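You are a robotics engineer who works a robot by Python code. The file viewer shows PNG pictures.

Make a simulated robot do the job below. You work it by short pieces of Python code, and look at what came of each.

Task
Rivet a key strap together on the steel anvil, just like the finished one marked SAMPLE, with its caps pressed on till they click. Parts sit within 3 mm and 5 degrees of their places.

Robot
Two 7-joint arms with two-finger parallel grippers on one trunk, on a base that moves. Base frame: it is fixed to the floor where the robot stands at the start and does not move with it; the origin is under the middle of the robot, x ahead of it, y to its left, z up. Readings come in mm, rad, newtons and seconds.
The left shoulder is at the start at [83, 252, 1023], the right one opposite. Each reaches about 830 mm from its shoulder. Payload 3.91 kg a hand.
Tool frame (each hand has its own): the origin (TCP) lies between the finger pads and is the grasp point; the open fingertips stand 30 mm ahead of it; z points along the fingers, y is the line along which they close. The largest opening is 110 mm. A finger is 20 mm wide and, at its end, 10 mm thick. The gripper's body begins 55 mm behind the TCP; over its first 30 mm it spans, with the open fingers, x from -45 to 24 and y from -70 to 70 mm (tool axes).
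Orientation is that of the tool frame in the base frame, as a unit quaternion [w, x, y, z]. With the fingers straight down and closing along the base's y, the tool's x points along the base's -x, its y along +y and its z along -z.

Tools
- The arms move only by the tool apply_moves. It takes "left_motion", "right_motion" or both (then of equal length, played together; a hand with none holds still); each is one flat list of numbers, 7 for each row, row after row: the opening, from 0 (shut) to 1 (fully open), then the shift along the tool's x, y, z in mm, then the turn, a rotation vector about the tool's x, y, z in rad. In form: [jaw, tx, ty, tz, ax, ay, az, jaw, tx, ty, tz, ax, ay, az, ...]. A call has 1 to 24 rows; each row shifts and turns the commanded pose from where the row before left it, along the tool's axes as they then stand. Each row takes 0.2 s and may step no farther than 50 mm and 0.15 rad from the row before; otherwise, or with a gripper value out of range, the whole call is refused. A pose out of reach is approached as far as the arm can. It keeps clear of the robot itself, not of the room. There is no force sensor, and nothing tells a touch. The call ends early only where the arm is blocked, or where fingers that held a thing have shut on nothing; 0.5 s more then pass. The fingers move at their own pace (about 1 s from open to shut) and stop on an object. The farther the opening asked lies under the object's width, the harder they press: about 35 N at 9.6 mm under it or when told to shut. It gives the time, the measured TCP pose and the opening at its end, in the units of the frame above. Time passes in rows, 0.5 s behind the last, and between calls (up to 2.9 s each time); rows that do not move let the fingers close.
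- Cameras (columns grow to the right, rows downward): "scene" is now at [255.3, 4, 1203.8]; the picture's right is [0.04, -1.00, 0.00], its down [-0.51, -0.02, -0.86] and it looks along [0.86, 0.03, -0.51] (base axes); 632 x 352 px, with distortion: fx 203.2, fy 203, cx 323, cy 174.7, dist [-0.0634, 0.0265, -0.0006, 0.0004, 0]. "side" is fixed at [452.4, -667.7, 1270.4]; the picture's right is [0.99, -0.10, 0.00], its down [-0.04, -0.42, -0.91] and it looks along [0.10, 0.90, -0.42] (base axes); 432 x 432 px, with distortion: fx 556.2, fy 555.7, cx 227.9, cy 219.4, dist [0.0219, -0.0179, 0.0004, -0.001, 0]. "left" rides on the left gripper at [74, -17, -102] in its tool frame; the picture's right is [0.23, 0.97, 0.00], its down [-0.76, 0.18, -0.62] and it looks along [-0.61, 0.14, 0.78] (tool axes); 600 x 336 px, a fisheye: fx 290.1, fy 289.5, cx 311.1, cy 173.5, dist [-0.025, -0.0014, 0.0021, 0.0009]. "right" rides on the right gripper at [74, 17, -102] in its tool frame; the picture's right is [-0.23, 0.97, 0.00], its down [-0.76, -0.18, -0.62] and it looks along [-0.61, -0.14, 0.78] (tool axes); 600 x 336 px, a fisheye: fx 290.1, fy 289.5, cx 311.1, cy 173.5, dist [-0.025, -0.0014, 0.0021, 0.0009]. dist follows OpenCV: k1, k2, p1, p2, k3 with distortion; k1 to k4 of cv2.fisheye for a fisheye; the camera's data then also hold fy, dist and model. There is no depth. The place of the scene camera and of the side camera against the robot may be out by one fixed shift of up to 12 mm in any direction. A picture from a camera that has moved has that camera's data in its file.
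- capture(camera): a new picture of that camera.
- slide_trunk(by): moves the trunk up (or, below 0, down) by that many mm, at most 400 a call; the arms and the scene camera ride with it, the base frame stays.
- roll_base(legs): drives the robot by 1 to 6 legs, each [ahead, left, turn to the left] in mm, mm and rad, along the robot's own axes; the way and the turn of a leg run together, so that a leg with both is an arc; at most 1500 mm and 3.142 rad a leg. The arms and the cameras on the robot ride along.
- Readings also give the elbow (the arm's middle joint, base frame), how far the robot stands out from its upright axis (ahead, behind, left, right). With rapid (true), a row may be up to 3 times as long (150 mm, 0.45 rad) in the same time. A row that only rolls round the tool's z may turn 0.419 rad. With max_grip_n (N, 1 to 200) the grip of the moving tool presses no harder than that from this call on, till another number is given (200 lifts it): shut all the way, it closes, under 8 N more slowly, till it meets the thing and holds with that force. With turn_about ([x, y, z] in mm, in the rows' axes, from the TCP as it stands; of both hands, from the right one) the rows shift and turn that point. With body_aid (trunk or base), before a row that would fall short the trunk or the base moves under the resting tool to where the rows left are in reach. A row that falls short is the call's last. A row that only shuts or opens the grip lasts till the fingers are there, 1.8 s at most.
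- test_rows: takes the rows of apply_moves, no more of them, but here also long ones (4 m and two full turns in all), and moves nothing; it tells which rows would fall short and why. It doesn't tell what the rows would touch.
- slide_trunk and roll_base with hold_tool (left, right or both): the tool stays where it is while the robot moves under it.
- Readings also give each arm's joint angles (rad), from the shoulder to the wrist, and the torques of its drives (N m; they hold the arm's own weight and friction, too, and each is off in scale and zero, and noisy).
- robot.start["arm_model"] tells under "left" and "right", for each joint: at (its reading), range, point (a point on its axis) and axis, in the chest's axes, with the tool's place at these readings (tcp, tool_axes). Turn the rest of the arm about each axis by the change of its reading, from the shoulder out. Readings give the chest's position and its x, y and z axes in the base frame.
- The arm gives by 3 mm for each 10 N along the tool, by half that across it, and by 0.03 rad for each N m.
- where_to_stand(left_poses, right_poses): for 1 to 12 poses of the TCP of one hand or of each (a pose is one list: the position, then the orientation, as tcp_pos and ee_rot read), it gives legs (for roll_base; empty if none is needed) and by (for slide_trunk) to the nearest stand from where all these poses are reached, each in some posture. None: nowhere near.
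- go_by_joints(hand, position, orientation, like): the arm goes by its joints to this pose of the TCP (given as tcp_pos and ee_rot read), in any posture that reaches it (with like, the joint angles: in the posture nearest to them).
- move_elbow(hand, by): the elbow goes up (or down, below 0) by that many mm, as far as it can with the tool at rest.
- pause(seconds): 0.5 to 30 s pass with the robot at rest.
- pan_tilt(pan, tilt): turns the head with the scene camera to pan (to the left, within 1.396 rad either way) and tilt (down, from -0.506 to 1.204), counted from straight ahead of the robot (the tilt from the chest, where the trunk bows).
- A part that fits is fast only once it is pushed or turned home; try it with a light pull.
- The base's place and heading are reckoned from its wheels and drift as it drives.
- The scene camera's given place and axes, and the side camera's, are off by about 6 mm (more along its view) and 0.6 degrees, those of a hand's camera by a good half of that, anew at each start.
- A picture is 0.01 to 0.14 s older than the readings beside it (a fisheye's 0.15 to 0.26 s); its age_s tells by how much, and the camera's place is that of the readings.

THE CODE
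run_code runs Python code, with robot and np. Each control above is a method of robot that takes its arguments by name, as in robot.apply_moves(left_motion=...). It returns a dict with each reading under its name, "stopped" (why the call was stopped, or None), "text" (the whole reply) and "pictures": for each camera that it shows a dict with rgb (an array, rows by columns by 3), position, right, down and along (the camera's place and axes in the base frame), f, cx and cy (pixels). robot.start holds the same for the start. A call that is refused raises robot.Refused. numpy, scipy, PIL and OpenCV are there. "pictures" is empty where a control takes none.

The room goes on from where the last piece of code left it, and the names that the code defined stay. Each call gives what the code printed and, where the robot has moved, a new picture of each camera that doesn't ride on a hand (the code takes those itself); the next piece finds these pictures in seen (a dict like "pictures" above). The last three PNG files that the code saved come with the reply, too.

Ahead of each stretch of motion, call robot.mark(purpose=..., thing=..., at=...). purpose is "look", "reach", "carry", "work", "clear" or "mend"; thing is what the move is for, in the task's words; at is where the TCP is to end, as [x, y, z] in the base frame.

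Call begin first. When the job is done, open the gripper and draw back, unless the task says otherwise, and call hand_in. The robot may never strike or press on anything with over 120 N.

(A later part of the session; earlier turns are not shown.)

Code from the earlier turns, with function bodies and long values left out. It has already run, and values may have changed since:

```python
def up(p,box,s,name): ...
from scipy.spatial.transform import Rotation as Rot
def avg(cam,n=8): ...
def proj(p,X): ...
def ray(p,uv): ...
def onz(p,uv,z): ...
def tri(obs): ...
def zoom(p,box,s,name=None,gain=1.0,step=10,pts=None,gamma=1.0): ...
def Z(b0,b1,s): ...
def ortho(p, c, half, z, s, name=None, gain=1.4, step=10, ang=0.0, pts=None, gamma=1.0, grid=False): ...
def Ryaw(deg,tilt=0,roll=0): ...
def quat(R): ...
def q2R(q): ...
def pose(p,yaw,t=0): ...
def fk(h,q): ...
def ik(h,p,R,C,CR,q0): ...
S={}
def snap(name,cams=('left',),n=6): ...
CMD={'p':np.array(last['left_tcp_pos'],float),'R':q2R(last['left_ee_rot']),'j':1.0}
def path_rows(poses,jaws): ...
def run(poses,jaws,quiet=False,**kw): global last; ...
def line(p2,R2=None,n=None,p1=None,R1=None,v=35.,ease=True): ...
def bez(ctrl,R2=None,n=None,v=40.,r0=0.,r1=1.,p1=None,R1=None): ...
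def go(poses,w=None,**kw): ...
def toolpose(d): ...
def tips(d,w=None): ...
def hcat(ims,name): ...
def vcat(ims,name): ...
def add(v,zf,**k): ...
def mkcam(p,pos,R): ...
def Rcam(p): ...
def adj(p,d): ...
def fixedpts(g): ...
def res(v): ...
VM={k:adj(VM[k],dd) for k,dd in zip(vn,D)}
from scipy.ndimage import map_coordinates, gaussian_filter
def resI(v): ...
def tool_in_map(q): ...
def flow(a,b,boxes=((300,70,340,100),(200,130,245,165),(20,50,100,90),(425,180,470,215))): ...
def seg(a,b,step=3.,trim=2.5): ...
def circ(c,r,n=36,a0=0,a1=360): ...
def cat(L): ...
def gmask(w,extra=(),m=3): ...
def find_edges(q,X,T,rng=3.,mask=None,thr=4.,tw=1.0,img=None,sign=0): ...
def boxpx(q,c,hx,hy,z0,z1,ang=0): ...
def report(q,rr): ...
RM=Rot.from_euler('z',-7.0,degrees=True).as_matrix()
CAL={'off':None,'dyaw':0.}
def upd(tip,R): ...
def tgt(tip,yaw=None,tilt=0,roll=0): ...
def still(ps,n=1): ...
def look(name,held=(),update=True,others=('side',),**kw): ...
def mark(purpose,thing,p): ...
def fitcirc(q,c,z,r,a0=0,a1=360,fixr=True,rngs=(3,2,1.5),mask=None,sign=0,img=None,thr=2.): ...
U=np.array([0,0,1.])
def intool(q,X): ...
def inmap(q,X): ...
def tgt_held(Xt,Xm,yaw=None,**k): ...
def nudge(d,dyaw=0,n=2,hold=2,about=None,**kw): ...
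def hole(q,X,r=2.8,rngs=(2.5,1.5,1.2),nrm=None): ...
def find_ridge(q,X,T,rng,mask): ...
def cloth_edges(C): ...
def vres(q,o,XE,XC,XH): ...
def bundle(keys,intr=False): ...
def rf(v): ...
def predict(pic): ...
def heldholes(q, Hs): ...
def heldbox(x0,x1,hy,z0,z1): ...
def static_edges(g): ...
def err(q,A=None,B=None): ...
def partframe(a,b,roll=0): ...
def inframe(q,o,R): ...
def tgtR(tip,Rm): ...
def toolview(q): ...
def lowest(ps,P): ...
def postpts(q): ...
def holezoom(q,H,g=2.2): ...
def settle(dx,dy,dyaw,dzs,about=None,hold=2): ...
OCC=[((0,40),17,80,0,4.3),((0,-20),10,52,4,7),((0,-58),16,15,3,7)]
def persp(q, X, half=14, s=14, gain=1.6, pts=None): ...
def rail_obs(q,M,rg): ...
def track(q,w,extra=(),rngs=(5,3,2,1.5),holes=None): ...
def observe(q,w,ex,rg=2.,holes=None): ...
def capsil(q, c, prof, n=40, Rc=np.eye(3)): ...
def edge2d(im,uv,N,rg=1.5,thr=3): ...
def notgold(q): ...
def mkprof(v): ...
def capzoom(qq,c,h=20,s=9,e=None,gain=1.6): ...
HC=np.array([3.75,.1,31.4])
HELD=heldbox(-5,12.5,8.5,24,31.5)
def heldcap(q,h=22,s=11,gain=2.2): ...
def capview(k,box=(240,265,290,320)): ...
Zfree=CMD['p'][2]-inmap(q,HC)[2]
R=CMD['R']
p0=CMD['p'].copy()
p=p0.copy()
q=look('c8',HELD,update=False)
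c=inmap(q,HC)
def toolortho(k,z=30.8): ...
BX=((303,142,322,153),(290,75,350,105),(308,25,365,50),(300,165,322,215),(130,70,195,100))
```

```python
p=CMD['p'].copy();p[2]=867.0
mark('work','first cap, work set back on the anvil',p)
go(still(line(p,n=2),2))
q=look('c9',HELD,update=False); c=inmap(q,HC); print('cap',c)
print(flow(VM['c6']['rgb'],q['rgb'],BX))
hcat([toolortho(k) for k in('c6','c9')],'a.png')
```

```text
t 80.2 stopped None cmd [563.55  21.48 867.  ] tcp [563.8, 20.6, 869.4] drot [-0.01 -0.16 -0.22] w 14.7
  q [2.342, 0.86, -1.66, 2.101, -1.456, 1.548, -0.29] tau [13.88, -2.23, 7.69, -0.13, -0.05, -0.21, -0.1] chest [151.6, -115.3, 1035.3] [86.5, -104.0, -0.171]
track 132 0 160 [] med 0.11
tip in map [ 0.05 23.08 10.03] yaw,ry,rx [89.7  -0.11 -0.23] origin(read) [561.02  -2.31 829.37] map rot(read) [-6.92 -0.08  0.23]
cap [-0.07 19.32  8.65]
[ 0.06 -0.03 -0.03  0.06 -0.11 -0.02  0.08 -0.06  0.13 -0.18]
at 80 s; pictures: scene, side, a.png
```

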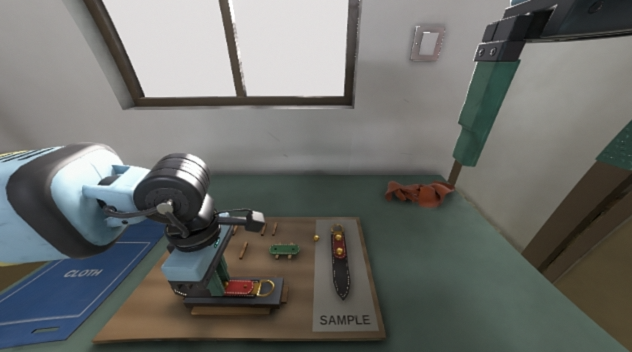

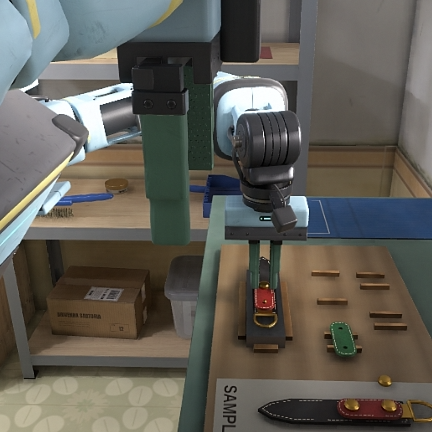

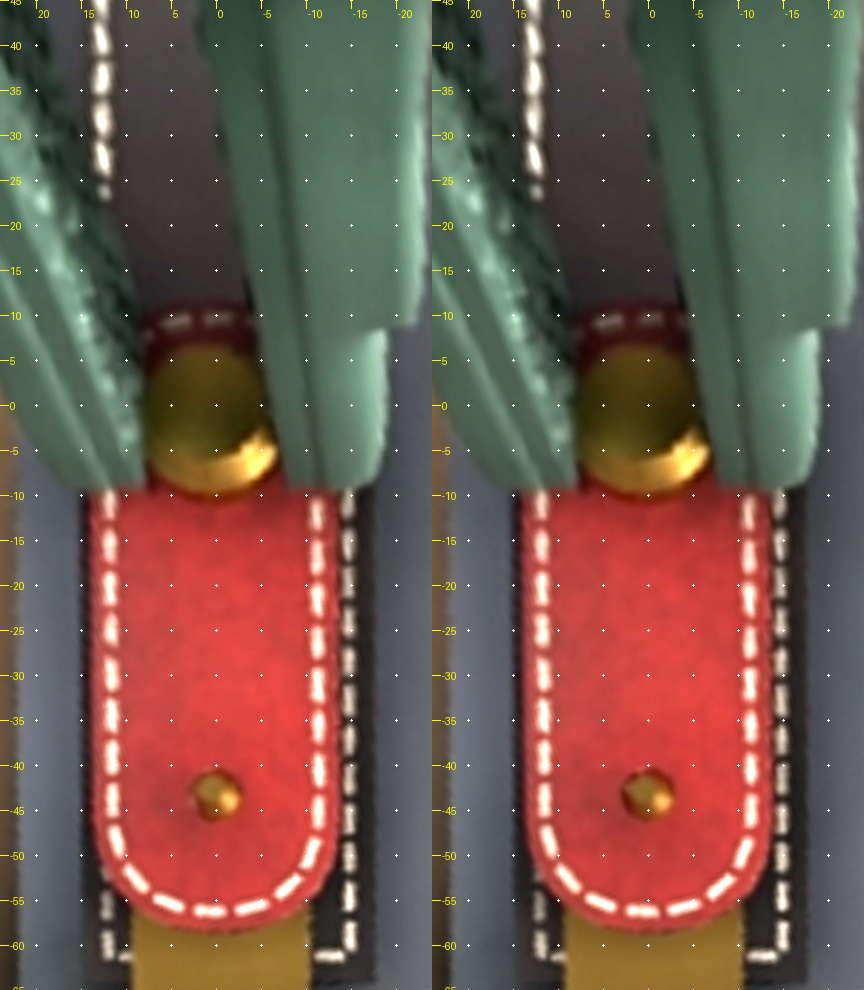

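```python
p0=CMD['p']+1.3*U;R0=CMD['R']
mark('clear','first cap',p0)
run([(p0,R0),(p0,R0)],[0,27/110],quiet=True)
q=look('c10',update=False)
CAL['off']=np.array([561.2,-2.2,828.4]);CAL['dyaw']=0
p,R=tgt((138.9,-142.3,-3),90)
mark('reach','second cap',p-14*U)
ps=line(p0+14*U,n=2,ease=False)
ps+=bez([p0+40*U,p+55*U,p],R,p1=ps[-1][0],n=9)
ps=still(ps,2)
t=robot.test_rows(left_motion=path_rows(ps,[.25]*len(ps)))['text'];print(t)
assert t.startswith('every')
go(ps)
OCC+=[((0,20),8,8,9,17),((90,-200),17,80,-18,-5,90)]
q=look('d1',others=('side','scene'))
hcat([ortho(q,(139,-146),18,-13.8,14,grid=True,step=2),zoom(S['d1']['side'],(235,245,432,432),5,gain=1.6)],'a.png')
zoom(q,(0,0,600,336),2.6,'b.png',step=20,gain=1.3,pts=S['d1']['e'])
sd=dict(VM['side0']);sd['rgb']=S['d1']['side']['rgb']
hcat([capzoom(sd,(0,19.7,9),12,16),capzoom(VM['side0'],(89.9,-200.3,-7),12,16),capzoom(VM['side0'],(138.9,-146.2,-18),12,16),capzoom(VM['c10'],(0,19.5,9),24,8)],'c.png')
```

```text
t 80.9 stopped None cmd [563.55  21.48 868.3 ] tcp [563.7, 20.6, 869.4] drot [-0.01 -0.16 -0.22] w 26.4
track 126 0 161 [] med 0.118
tip in map [-0.08 23.03 10.01] yaw,ry,rx [89.74 -0.1  -0.24] origin(read) [561.05  -2.28 829.39] map rot(read) [-6.95 -0.09  0.24]
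every row is in reach
t 83.6 stopped None cmd [ 681.72 -160.37  855.4 ] tcp [681.4, -160.6, 856.3] drot [-0.09 -0.08 -0.22] w 26.4
  q [2.26, 0.216, -1.653, 1.253, -1.468, 1.538, -0.492] tau [21.37, -0.4, 8.29, 0.04, -0.1, -0.35, -0.05] chest [153.2, -113.8, 1036.3] [86.5, -104.0, -0.171]
track 149 0 0 [] med 0.14
tip in map [ 139.43 -142.3    -4.5 ] yaw,ry,rx [89.62  0.17  0.06] origin(read) [560.39  -2.41 830.8 ] map rot(read) [-6.83 -0.23 -0.17]
off [560.67  -2.14 829.9 ] E [ 0.06  0.17 -0.38]
at 84 s; pictures: scene, side, a.png, b.png, c.png
```

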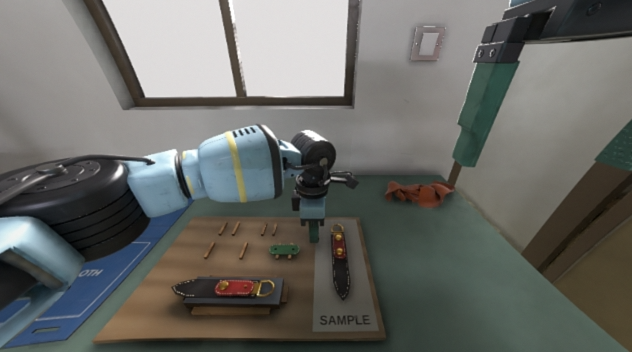

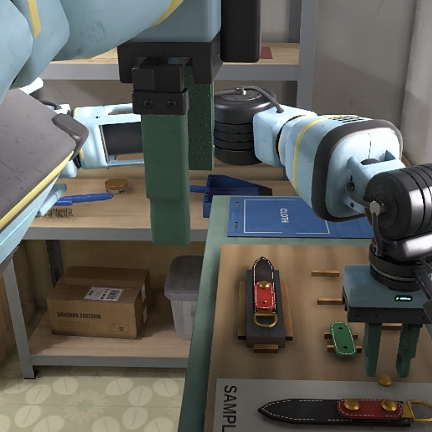

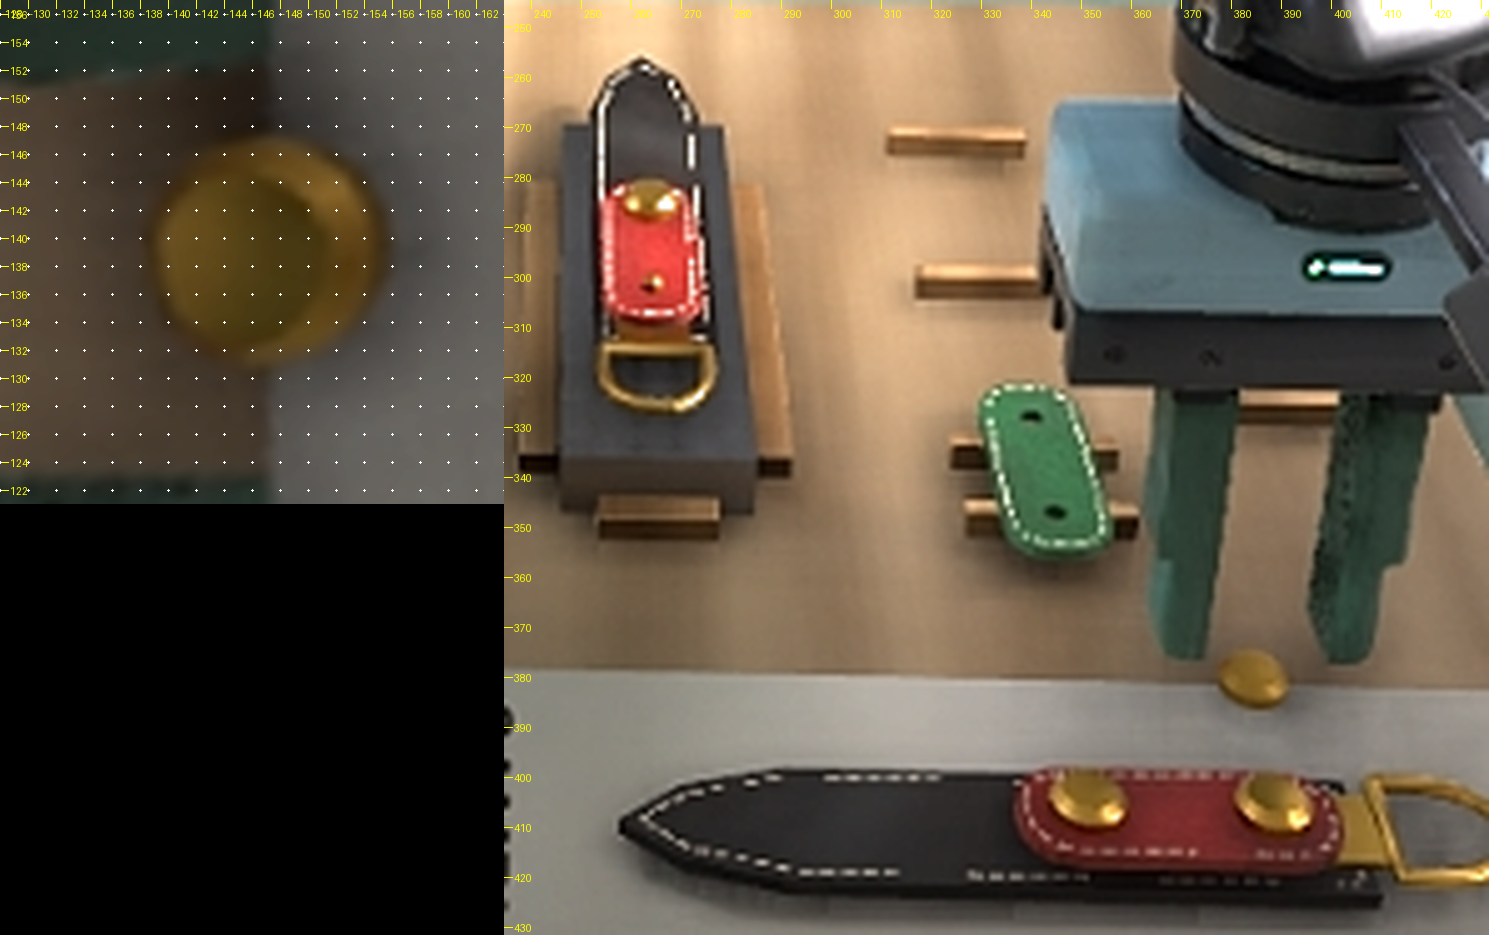

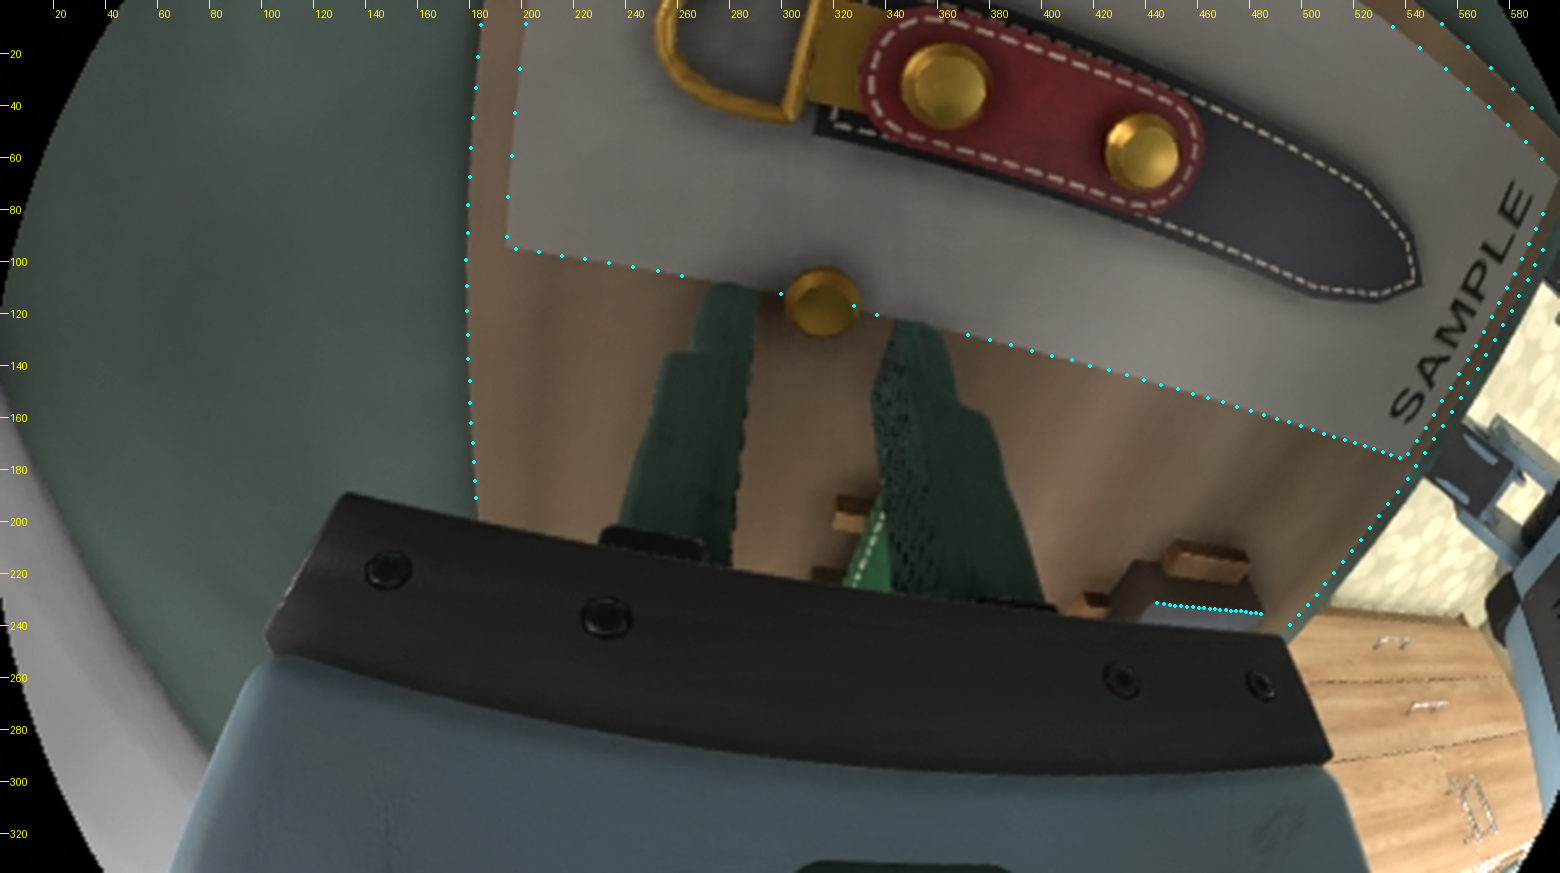

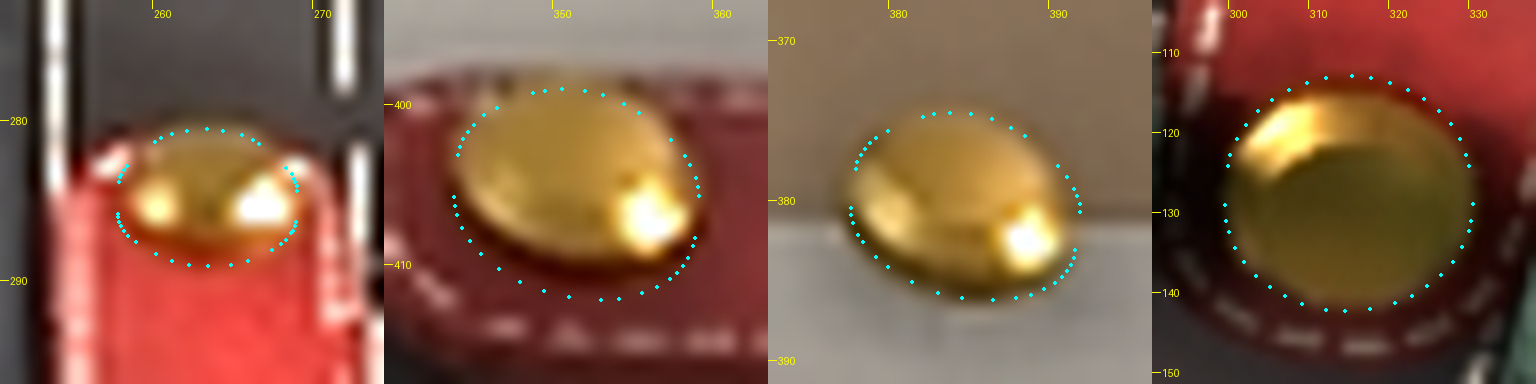

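```python
p,R=tgt((138.9,-142.5,-17.2),90)
mark('reach','second cap',p)
go(still(line(p,R,n=4),2))
q=look('d2');tp=CAL['tip']
a=[ortho(q,(139,-146),18,-13.8,12,grid=True,step=2,gain=2),capzoom(q,(138.9,-146.2,-18),22,9,gain=2.2)]
if abs(tp[0]-138.9)<1.2 and -17.4<tp[2]<-15.9:
    go([(CMD['p'],CMD['R'])],0,max_grip_n=20)
    q=look('d3'); a+=[capzoom(q,(138.9,-146.2,-18),22,9,gain=2.2),zoom(S['d3']['side'],(362,355,407,400),8,gain=1.8)]
    print(intool(q,(138.9,-146.2,-18)))
hcat(a,'a.png')
```

```text
t 84.9 stopped None cmd [ 681.17 -160.5   842.7 ] tcp [682.6, -160.6, 843.6] drot [-0.25 -0.07 -0.03] w 26.4
  q [2.269, 0.216, -1.689, 1.26, -1.452, 1.503, -0.483] tau [19.89, -0.59, 8.39, -0.6, -0.01, -0.23, -0.1] chest [152.0, -114.3, 1033.0] [86.5, -104.0, -0.171]
track 116 0 0 [] med 0.087
tip in map [ 139.91 -142.16  -16.01] yaw,ry,rx [90.21  0.07 -0.18] origin(read) [561.1   -2.58 829.61] map rot(read) [-6.86 -0.16 -0.08]
off [559.63  -2.35 828.71] E [-0.18  0.07 -0.17]
t 86.2 stopped None cmd [ 681.17 -160.5   842.7 ] tcp [682.4, -160.4, 843.5] drot [-0.25 -0.07 -0.03] w 14.9
  q [2.269, 0.218, -1.689, 1.262, -1.454, 1.503, -0.482] tau [20.54, -0.62, 7.71, -0.56, -0.04, -0.22, -0.08] chest [152.1, -114.3, 1033.0] [86.5, -104.0, -0.171]
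track 118 0 0 [] med 0.086
tip in map [ 139.74 -141.91  -16.11] yaw,ry,rx [90.22  0.04 -0.18] origin(read) [561.03  -2.65 829.61] map rot(read) [-6.87 -0.12 -0.07]
off [559.76  -2.62 828.82] E [-0.18  0.04 -0.16]
[ 4.28  0.86 31.9 ]
at 86 s; pictures: scene, side, a.png
```

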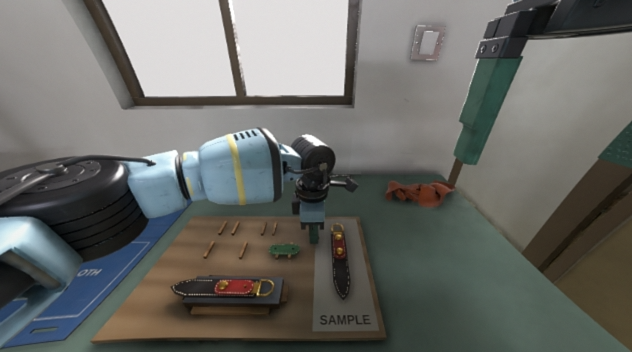

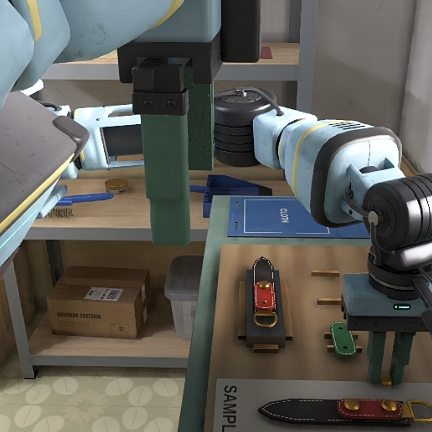

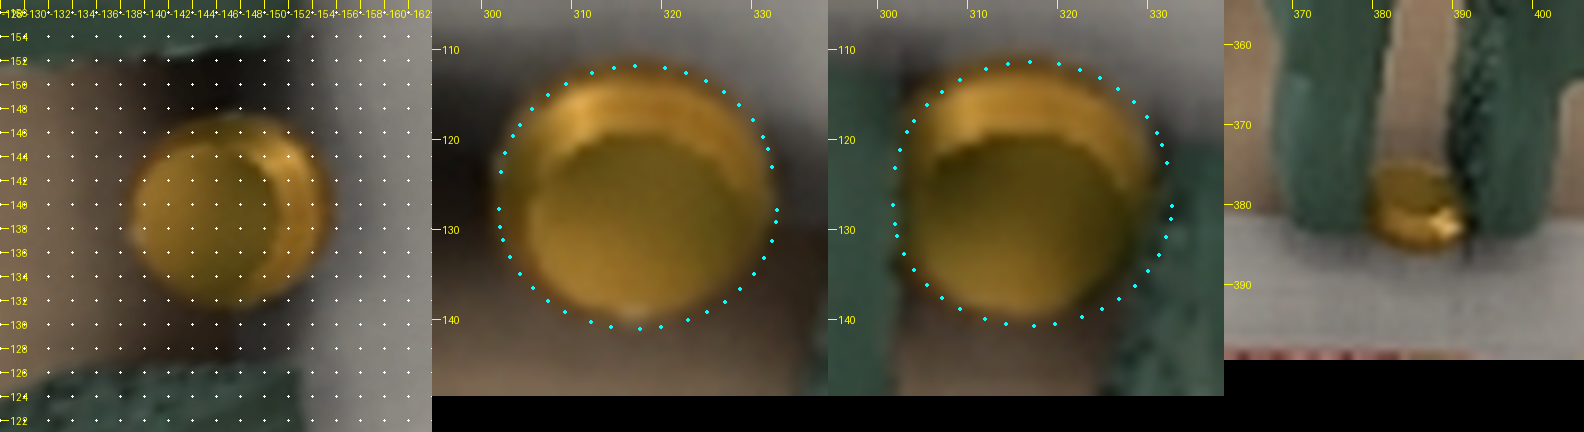

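```python
HC=np.array([4.5,.1,31.9]);HELD=heldbox(-4,13,8.5,24,32)
print(hole(VM['c10'],np.array([0,-20.3,9.1]))[1:])
CAL['off']=np.array([560.7,-2.0,828.2]);CAL['dyaw']=-.1;CAL['E']=Rot.from_rotvec(np.radians([-.1,0,-.1])).as_matrix()
p,R=tgt_held(HC,(0,-20.35,17),90)
mark('carry','second cap onto the right post',p-6*U)
p0=CMD['p']
ps=line(p0+12*U,n=2,ease=False)
ps+=bez([p0+65*U,p+40*U,p+5*U],R,p1=ps[-1][0],n=9)
ps+=line(p,R,n=2,p1=ps[-1][0],R1=R)
go(still(ps,2))
q=look('d4',HELD); print('cap',inmap(q,HC))
capview('d4',(240,270,290,330))
hcat([ortho(VM[k],(0,-20),8,12.8,30,grid=True,step=1,gain=1.6) for k in('c4','c10')],'b.png')
```

```text
(array([ -0.15, -20.26]), np.float64(3.0411306392113615), np.float64(0.04758312115982166), 36)
t 89.4 stopped None cmd [558.87 -17.74 877.09] tcp [560.0, -17.6, 877.1] drot [-0.25 -0.07  0.25] w 14.8
  q [2.354, 0.745, -1.648, 2.063, -1.429, 1.546, -0.204] tau [15.65, -2.36, 7.89, -0.17, -0.12, -0.18, -0.16] chest [152.4, -115.2, 1035.1] [86.5, -104.0, -0.171]
track 142 0 162 ['gL'] med 0.092
tip in map [  0.57 -15.51  18.91] yaw,ry,rx [90.2  -0.1  -0.29] origin(read) [561.36  -2.27 828.19] map rot(read) [-6.85 -0.    0.05]
off [560.2   -2.28 828.18] E [-0.29 -0.1   0.1 ]
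cap [  0.48 -20.02  17.04]
at 89 s; pictures: scene, side, a.png, b.png
```

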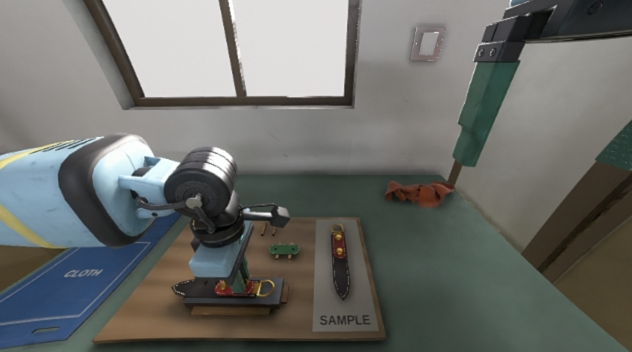

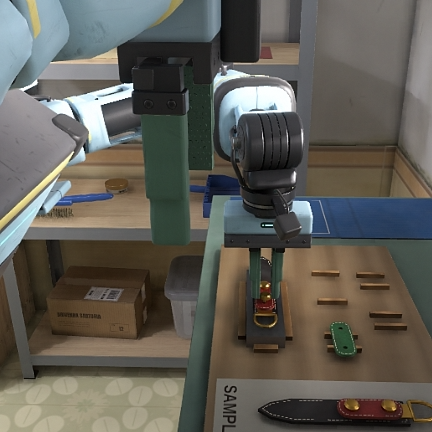

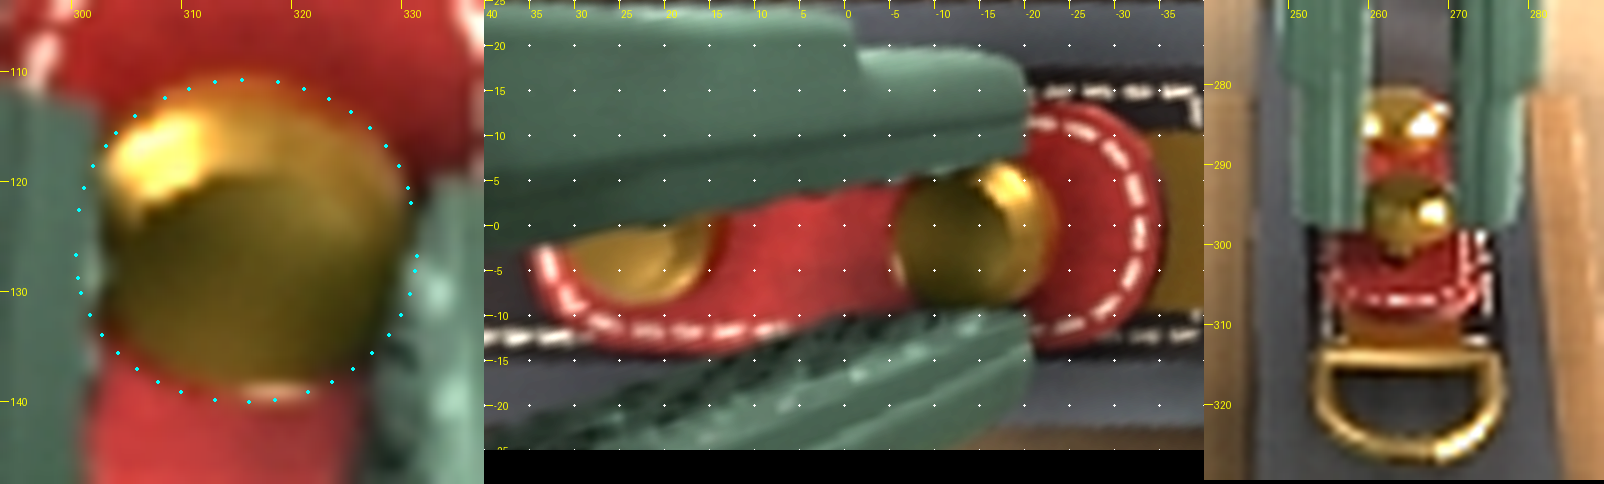

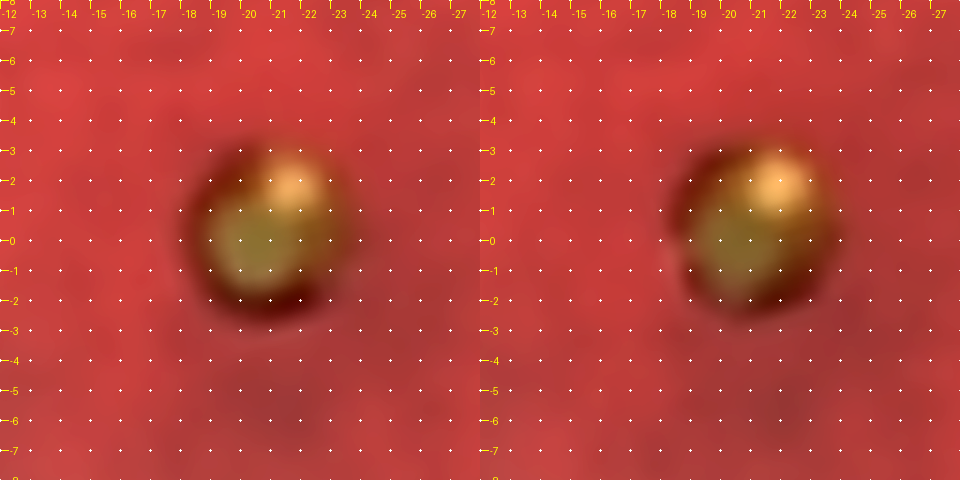

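```python
settle(-.35,-.5,0,[-1.8,-3.8,-5.5],about=HC)
q=look('d5',HELD); print('cap',inmap(q,HC))
capview('d5',(240,270,290,330))
```

```text
t 90.5 stopped None cmd [558.46 -18.19 871.59] tcp [559.5, -18.7, 872.8] drot [-0.25 -0.07  0.25] w 14.8
  q [2.344, 0.742, -1.653, 2.066, -1.443, 1.538, -0.199] tau [15.47, -1.71, 8.12, -0.48, -0.05, -0.22, -0.09] chest [152.4, -115.2, 1035.1] [86.5, -104.0, -0.171]
track 137 0 166 ['gL'] med 0.103
tip in map [ -0.11 -16.58  13.29] yaw,ry,rx [90.18 -0.14 -0.27] origin(read) [561.67  -2.38 829.51] map rot(read) [-6.83  0.04  0.04]
off [560.59  -1.75 828.3 ] E [-0.27 -0.14  0.08]
cap [ -0.19 -21.09  11.41]
at 91 s; pictures: scene, side, a.png
```

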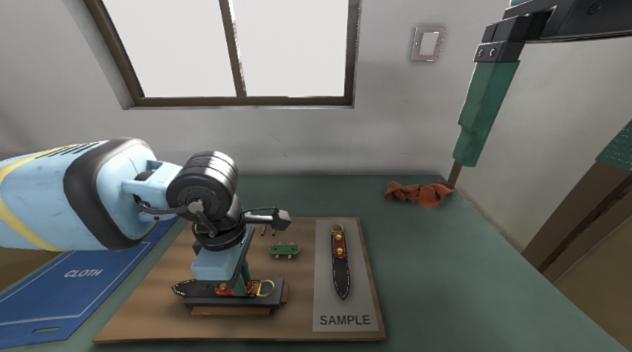

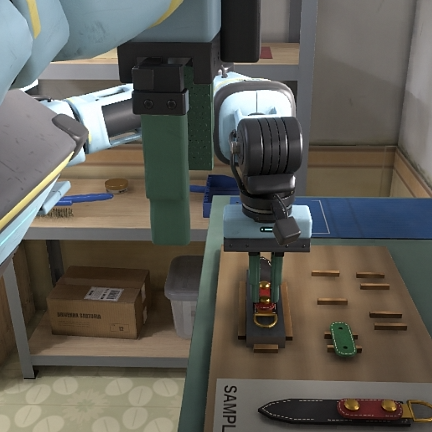

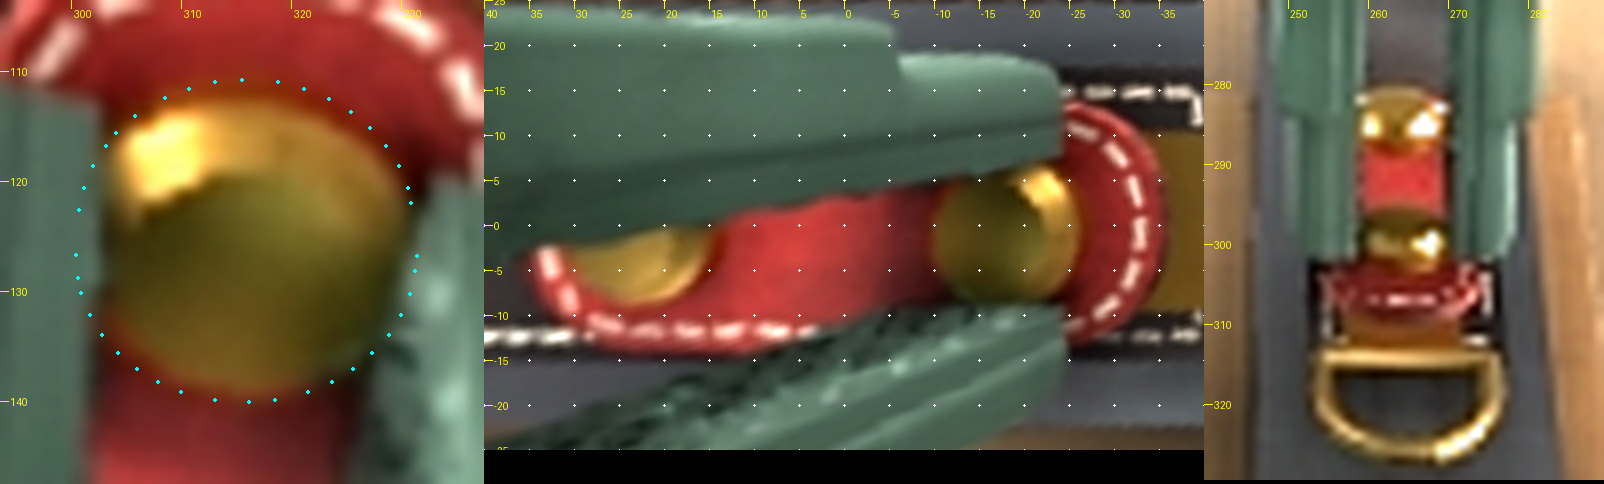

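```python
mark('work','second cap, pressed till it clicks',CMD['p']-2.7*U)
Zfree=CMD['p'][2]-inmap(q,HC)[2];p0=CMD['p']+RM@[0,.45,0];R=CMD['R']
go(still([(p0-d*U,R) for d in(.8,2.4,4.5,7.3,10.3,13.4)],2),max_grip_n=35)
q=look('d6',HELD,update=False); c=inmap(q,HC); print('cap',c,'force~',(c[2]-(CMD['p'][2]-Zfree))/.3)
capview('d6',(240,270,290,330))
hcat([heldcap(VM[k]) for k in('d5','d6')],'b.png')
print(flow(VM['d5']['rgb'],q['rgb'],((304,114,326,134),)))
```

```text
t 92.2 stopped None cmd [558.51 -17.75 858.19] tcp [559.2, -17.6, 869.8] drot [-0.51 -0.46  0.25] w 14.5
  q [2.334, 0.749, -1.653, 2.07, -1.457, 1.529, -0.199] tau [7.87, -1.71, 2.46, 0.37, -0.18, -0.32, -0.15] chest [152.1, -115.4, 1035.3] [86.5, -104.0, -0.171]
track 135 0 164 ['gL'] med 0.113
tip in map [  0.05 -16.33  10.21] yaw,ry,rx [90.22 -0.55 -0.59] origin(read) [561.38  -1.66 829.6 ] map rot(read) [-6.87  0.02  0.13]
cap [ -0.02 -20.85   8.35] force~ 34.461322621781285
[-0.03  0.5 ]
at 92 s; pictures: scene, side, a.png, b.png
```

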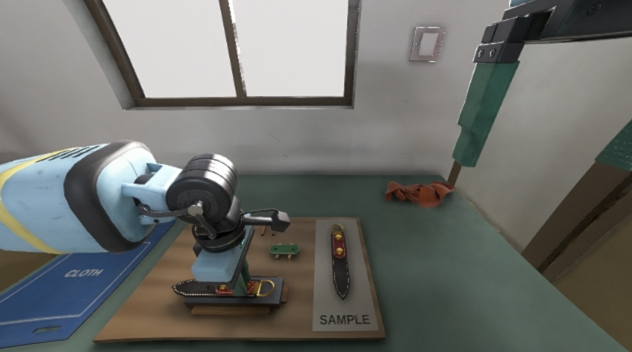

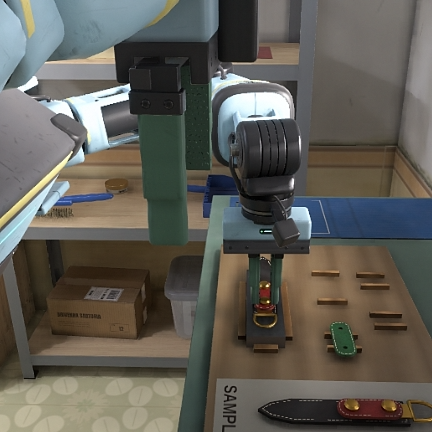

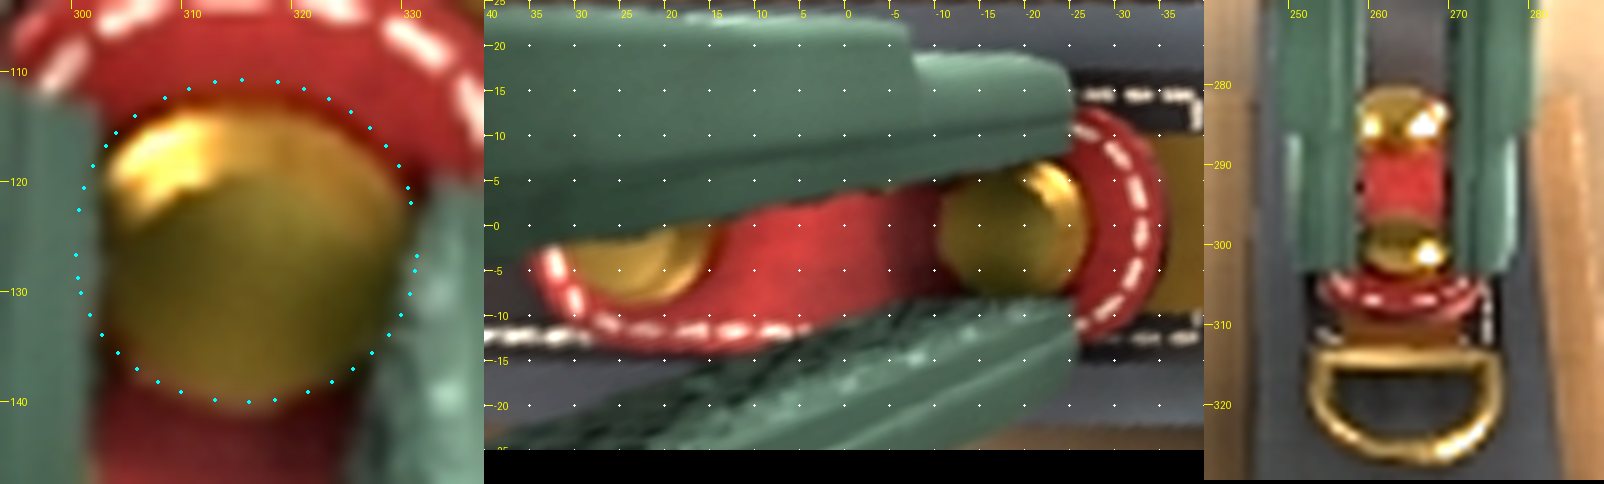

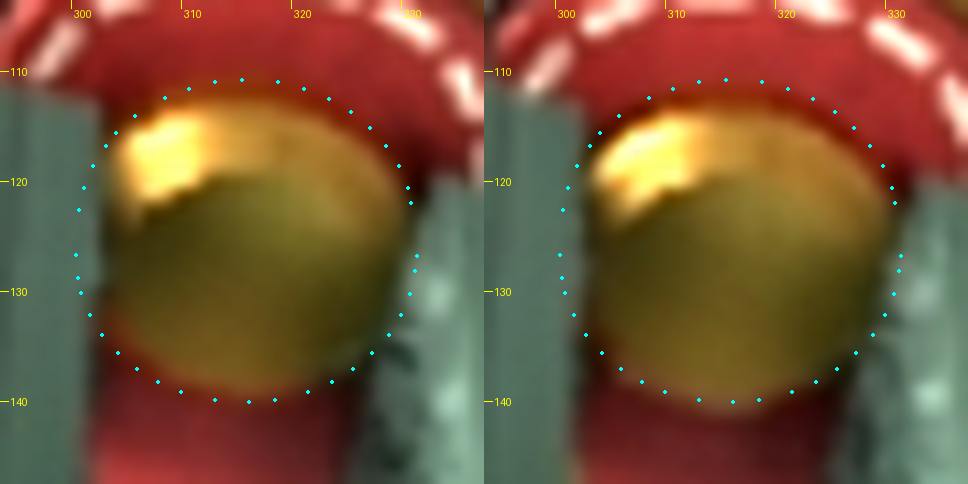

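```python
p=CMD['p'].copy();p[2]=870.2
mark('work','second cap, light pull to check it',p)
go(still(line(p,n=4),2))
q=look('d7',HELD,update=False); c=inmap(q,HC); print('cap',c)
def toolortho(k,z=31.): return ortho(toolview(VM[k]),(0,0),(60,24),-z,9,grid=True,step=5,gain=1.8)
hcat([toolortho(k) for k in('d5','d6','d7')],'a.png')
BX=((296,95,345,111),(295,25,375,90),(298,175,318,212),(120,125,195,155))
for k in('d5','d7'):print(k,flow(VM['d6']['rgb'],VM[k]['rgb'],BX),flow(S['d6']['side']['rgb'],S[k]['side']['rgb'],((250,305,280,330),(259,277,269,292),(268,275,282,303))))
```

```text
t 93.5 stopped None cmd [558.51 -17.75 870.2 ] tcp [559.1, -18.7, 870.7] drot [-0.17 -0.15  0.25] w 14.4
  q [2.337, 0.744, -1.648, 2.068, -1.449, 1.541, -0.199] tau [15.75, -1.73, 8.27, -0.24, -0.06, -0.24, -0.08] chest [151.9, -114.9, 1035.6] [86.5, -104.0, -0.171]
track 135 0 162 ['gL'] med 0.1
tip in map [  0.01 -16.26  11.51] yaw,ry,rx [90.17 -0.14 -0.29] origin(read) [561.15  -2.65 829.19] map rot(read) [-6.82 -0.05  0.13]
cap [ -0.07 -20.77   9.63]
d5 [-0.82 -1.78 -1.18 -1.29 -0.39 -2.92  1.02 -1.8 ] [ 0.25 -0.13 -0.01 -0.03  0.01 -0.99]
d7 [-0.24 -0.19 -0.11 -0.09 -0.12 -1.17  0.31 -0.74] [ 0.05 -1.21 -0.13 -0.28 -0.05 -0.67]
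at 94 s; pictures: scene, side, a.png
```

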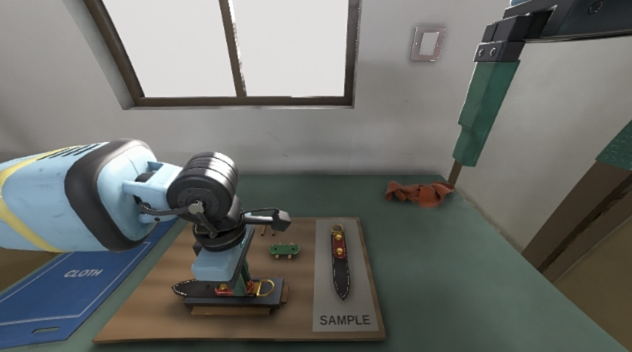

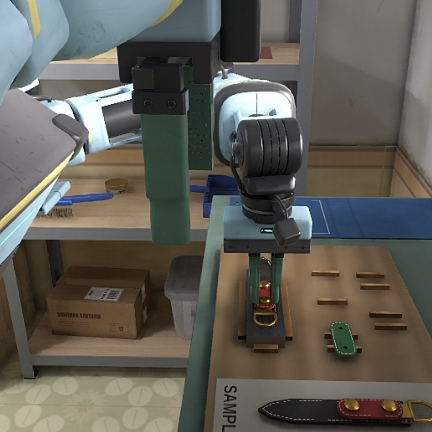

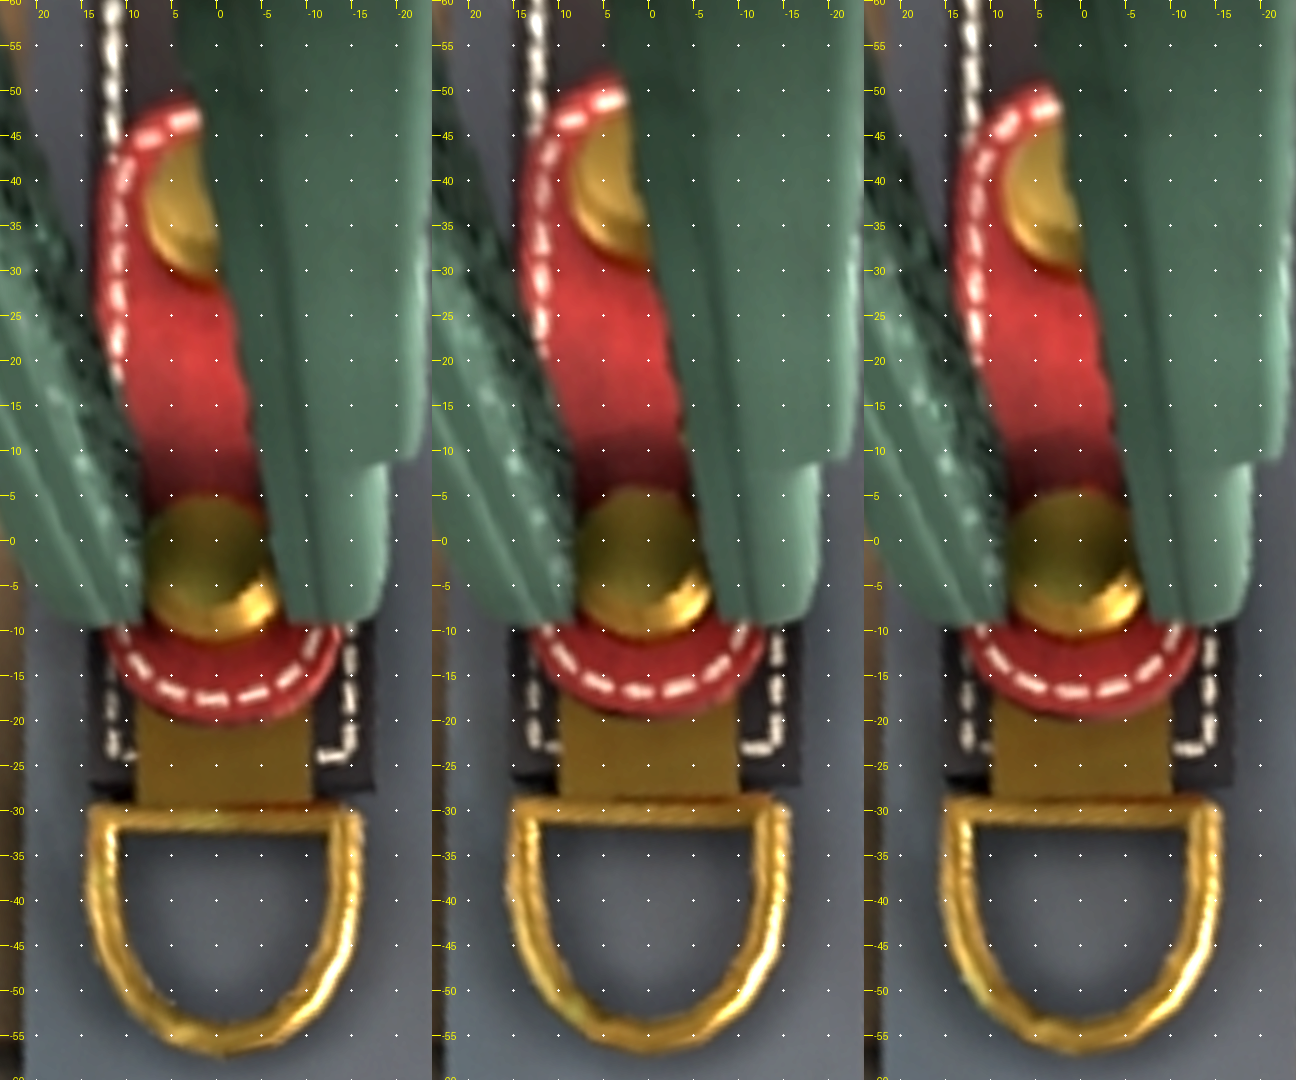

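```python
p=CMD['p'].copy();p[2]=867.6
mark('work','second cap, work set back on the anvil',p)
go(still(line(p,n=2),2))
q=look('d8',HELD,update=False); print('cap',inmap(q,HC))
def rowpos(qq,z,c,axis,span):
    ys=c+np.arange(-3,3.01,.1); xs=np.arange(span[0],span[1],.5)
    uv=proj(qq,[((x,y,z) if axis==1 else (y,x,z)) for y in ys for x in xs]); v=map_coordinates(qq['rgb'][...,1].astype(float),[uv[:,1],uv[:,0]],order=1).reshape(len(ys),-1).mean(1)
    w_=np.clip(v-(v.max()*.75+v.min()*.25),0,None); return round((w_*ys).sum()/w_.sum(),2)
for z in(-7.5,-7,-6.5,-6): print('sample patch z',z,[float(rowpos(VM[k],z,-188.8,1,(100,120))) for k in('d1','d2','y1','y2')],[float(rowpos(VM[k],z,-211.5,1,(100,120))) for k in('d1','d2','side0')])
for z in(8.5,9,9.5): print('my patch z',z,[float(rowpos(VM[k],z,11.2,0,(-8,8))) for k in('c4','c10')],[float(rowpos(VM[k],z,-11.7,0,(-8,8))) for k in('c4','c10','d8')])
hcat([capzoom(VM[k],(129.9,-200.2,-7),24,8) for k in('d1','y1','y2')]+[capzoom(VM['y2'],(138.9,-146.2,-18),24,8)],'a.png')
hcat([capzoom(q,(-.1,19.7,9),24,10),capzoom(q,(-.1,-20.4,9),24,10),capzoom(VM['c10'],(-.1,19.7,9),24,10)],'b.png')
```

```text
t 94.6 stopped None cmd [558.51 -17.75 867.6 ] tcp [558.5, -18.8, 868.8] drot [-0.18 -0.31  0.25] w 14.4
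  q [2.334, 0.745, -1.649, 2.07, -1.452, 1.538, -0.197] tau [14.76, -2.19, 7.79, -0.09, 0.19, -0.29, -0.01] chest [151.8, -114.9, 1035.6] [86.5, -104.0, -0.171]
track 134 0 167 ['gL'] med 0.123
tip in map [ -0.3  -16.11  10.52] yaw,ry,rx [90.21 -0.2  -0.32] origin(read) [560.92  -2.94 828.28] map rot(read) [-6.86 -0.15  0.16]
cap [ -0.37 -20.62   8.64]
sample patch z -7.5 [-188.48, -188.35, -190.86, -191.25] [-211.71, -211.55, -209.84]
sample patch z -7 [-188.58, -188.47, -190.2, -190.55] [-211.73, -211.58, -210.37]
sample patch z -6.5 [-188.69, -188.58, -189.55, -189.83] [-211.76, -211.6, -210.89]
sample patch z -6 [-188.8, -188.7, -188.89, -189.11] [-211.79, -211.62, -211.4]
my patch z 8.5 [11.04, 11.13] [-12.06, -11.97, -12.37]
my patch z 9 [11.06, 11.16] [-11.95, -11.85, -12.1]
my patch z 9.5 [11.1, 11.18] [-11.84, -11.74, -11.88]
at 95 s; pictures: scene, side, a.png, b.png
```

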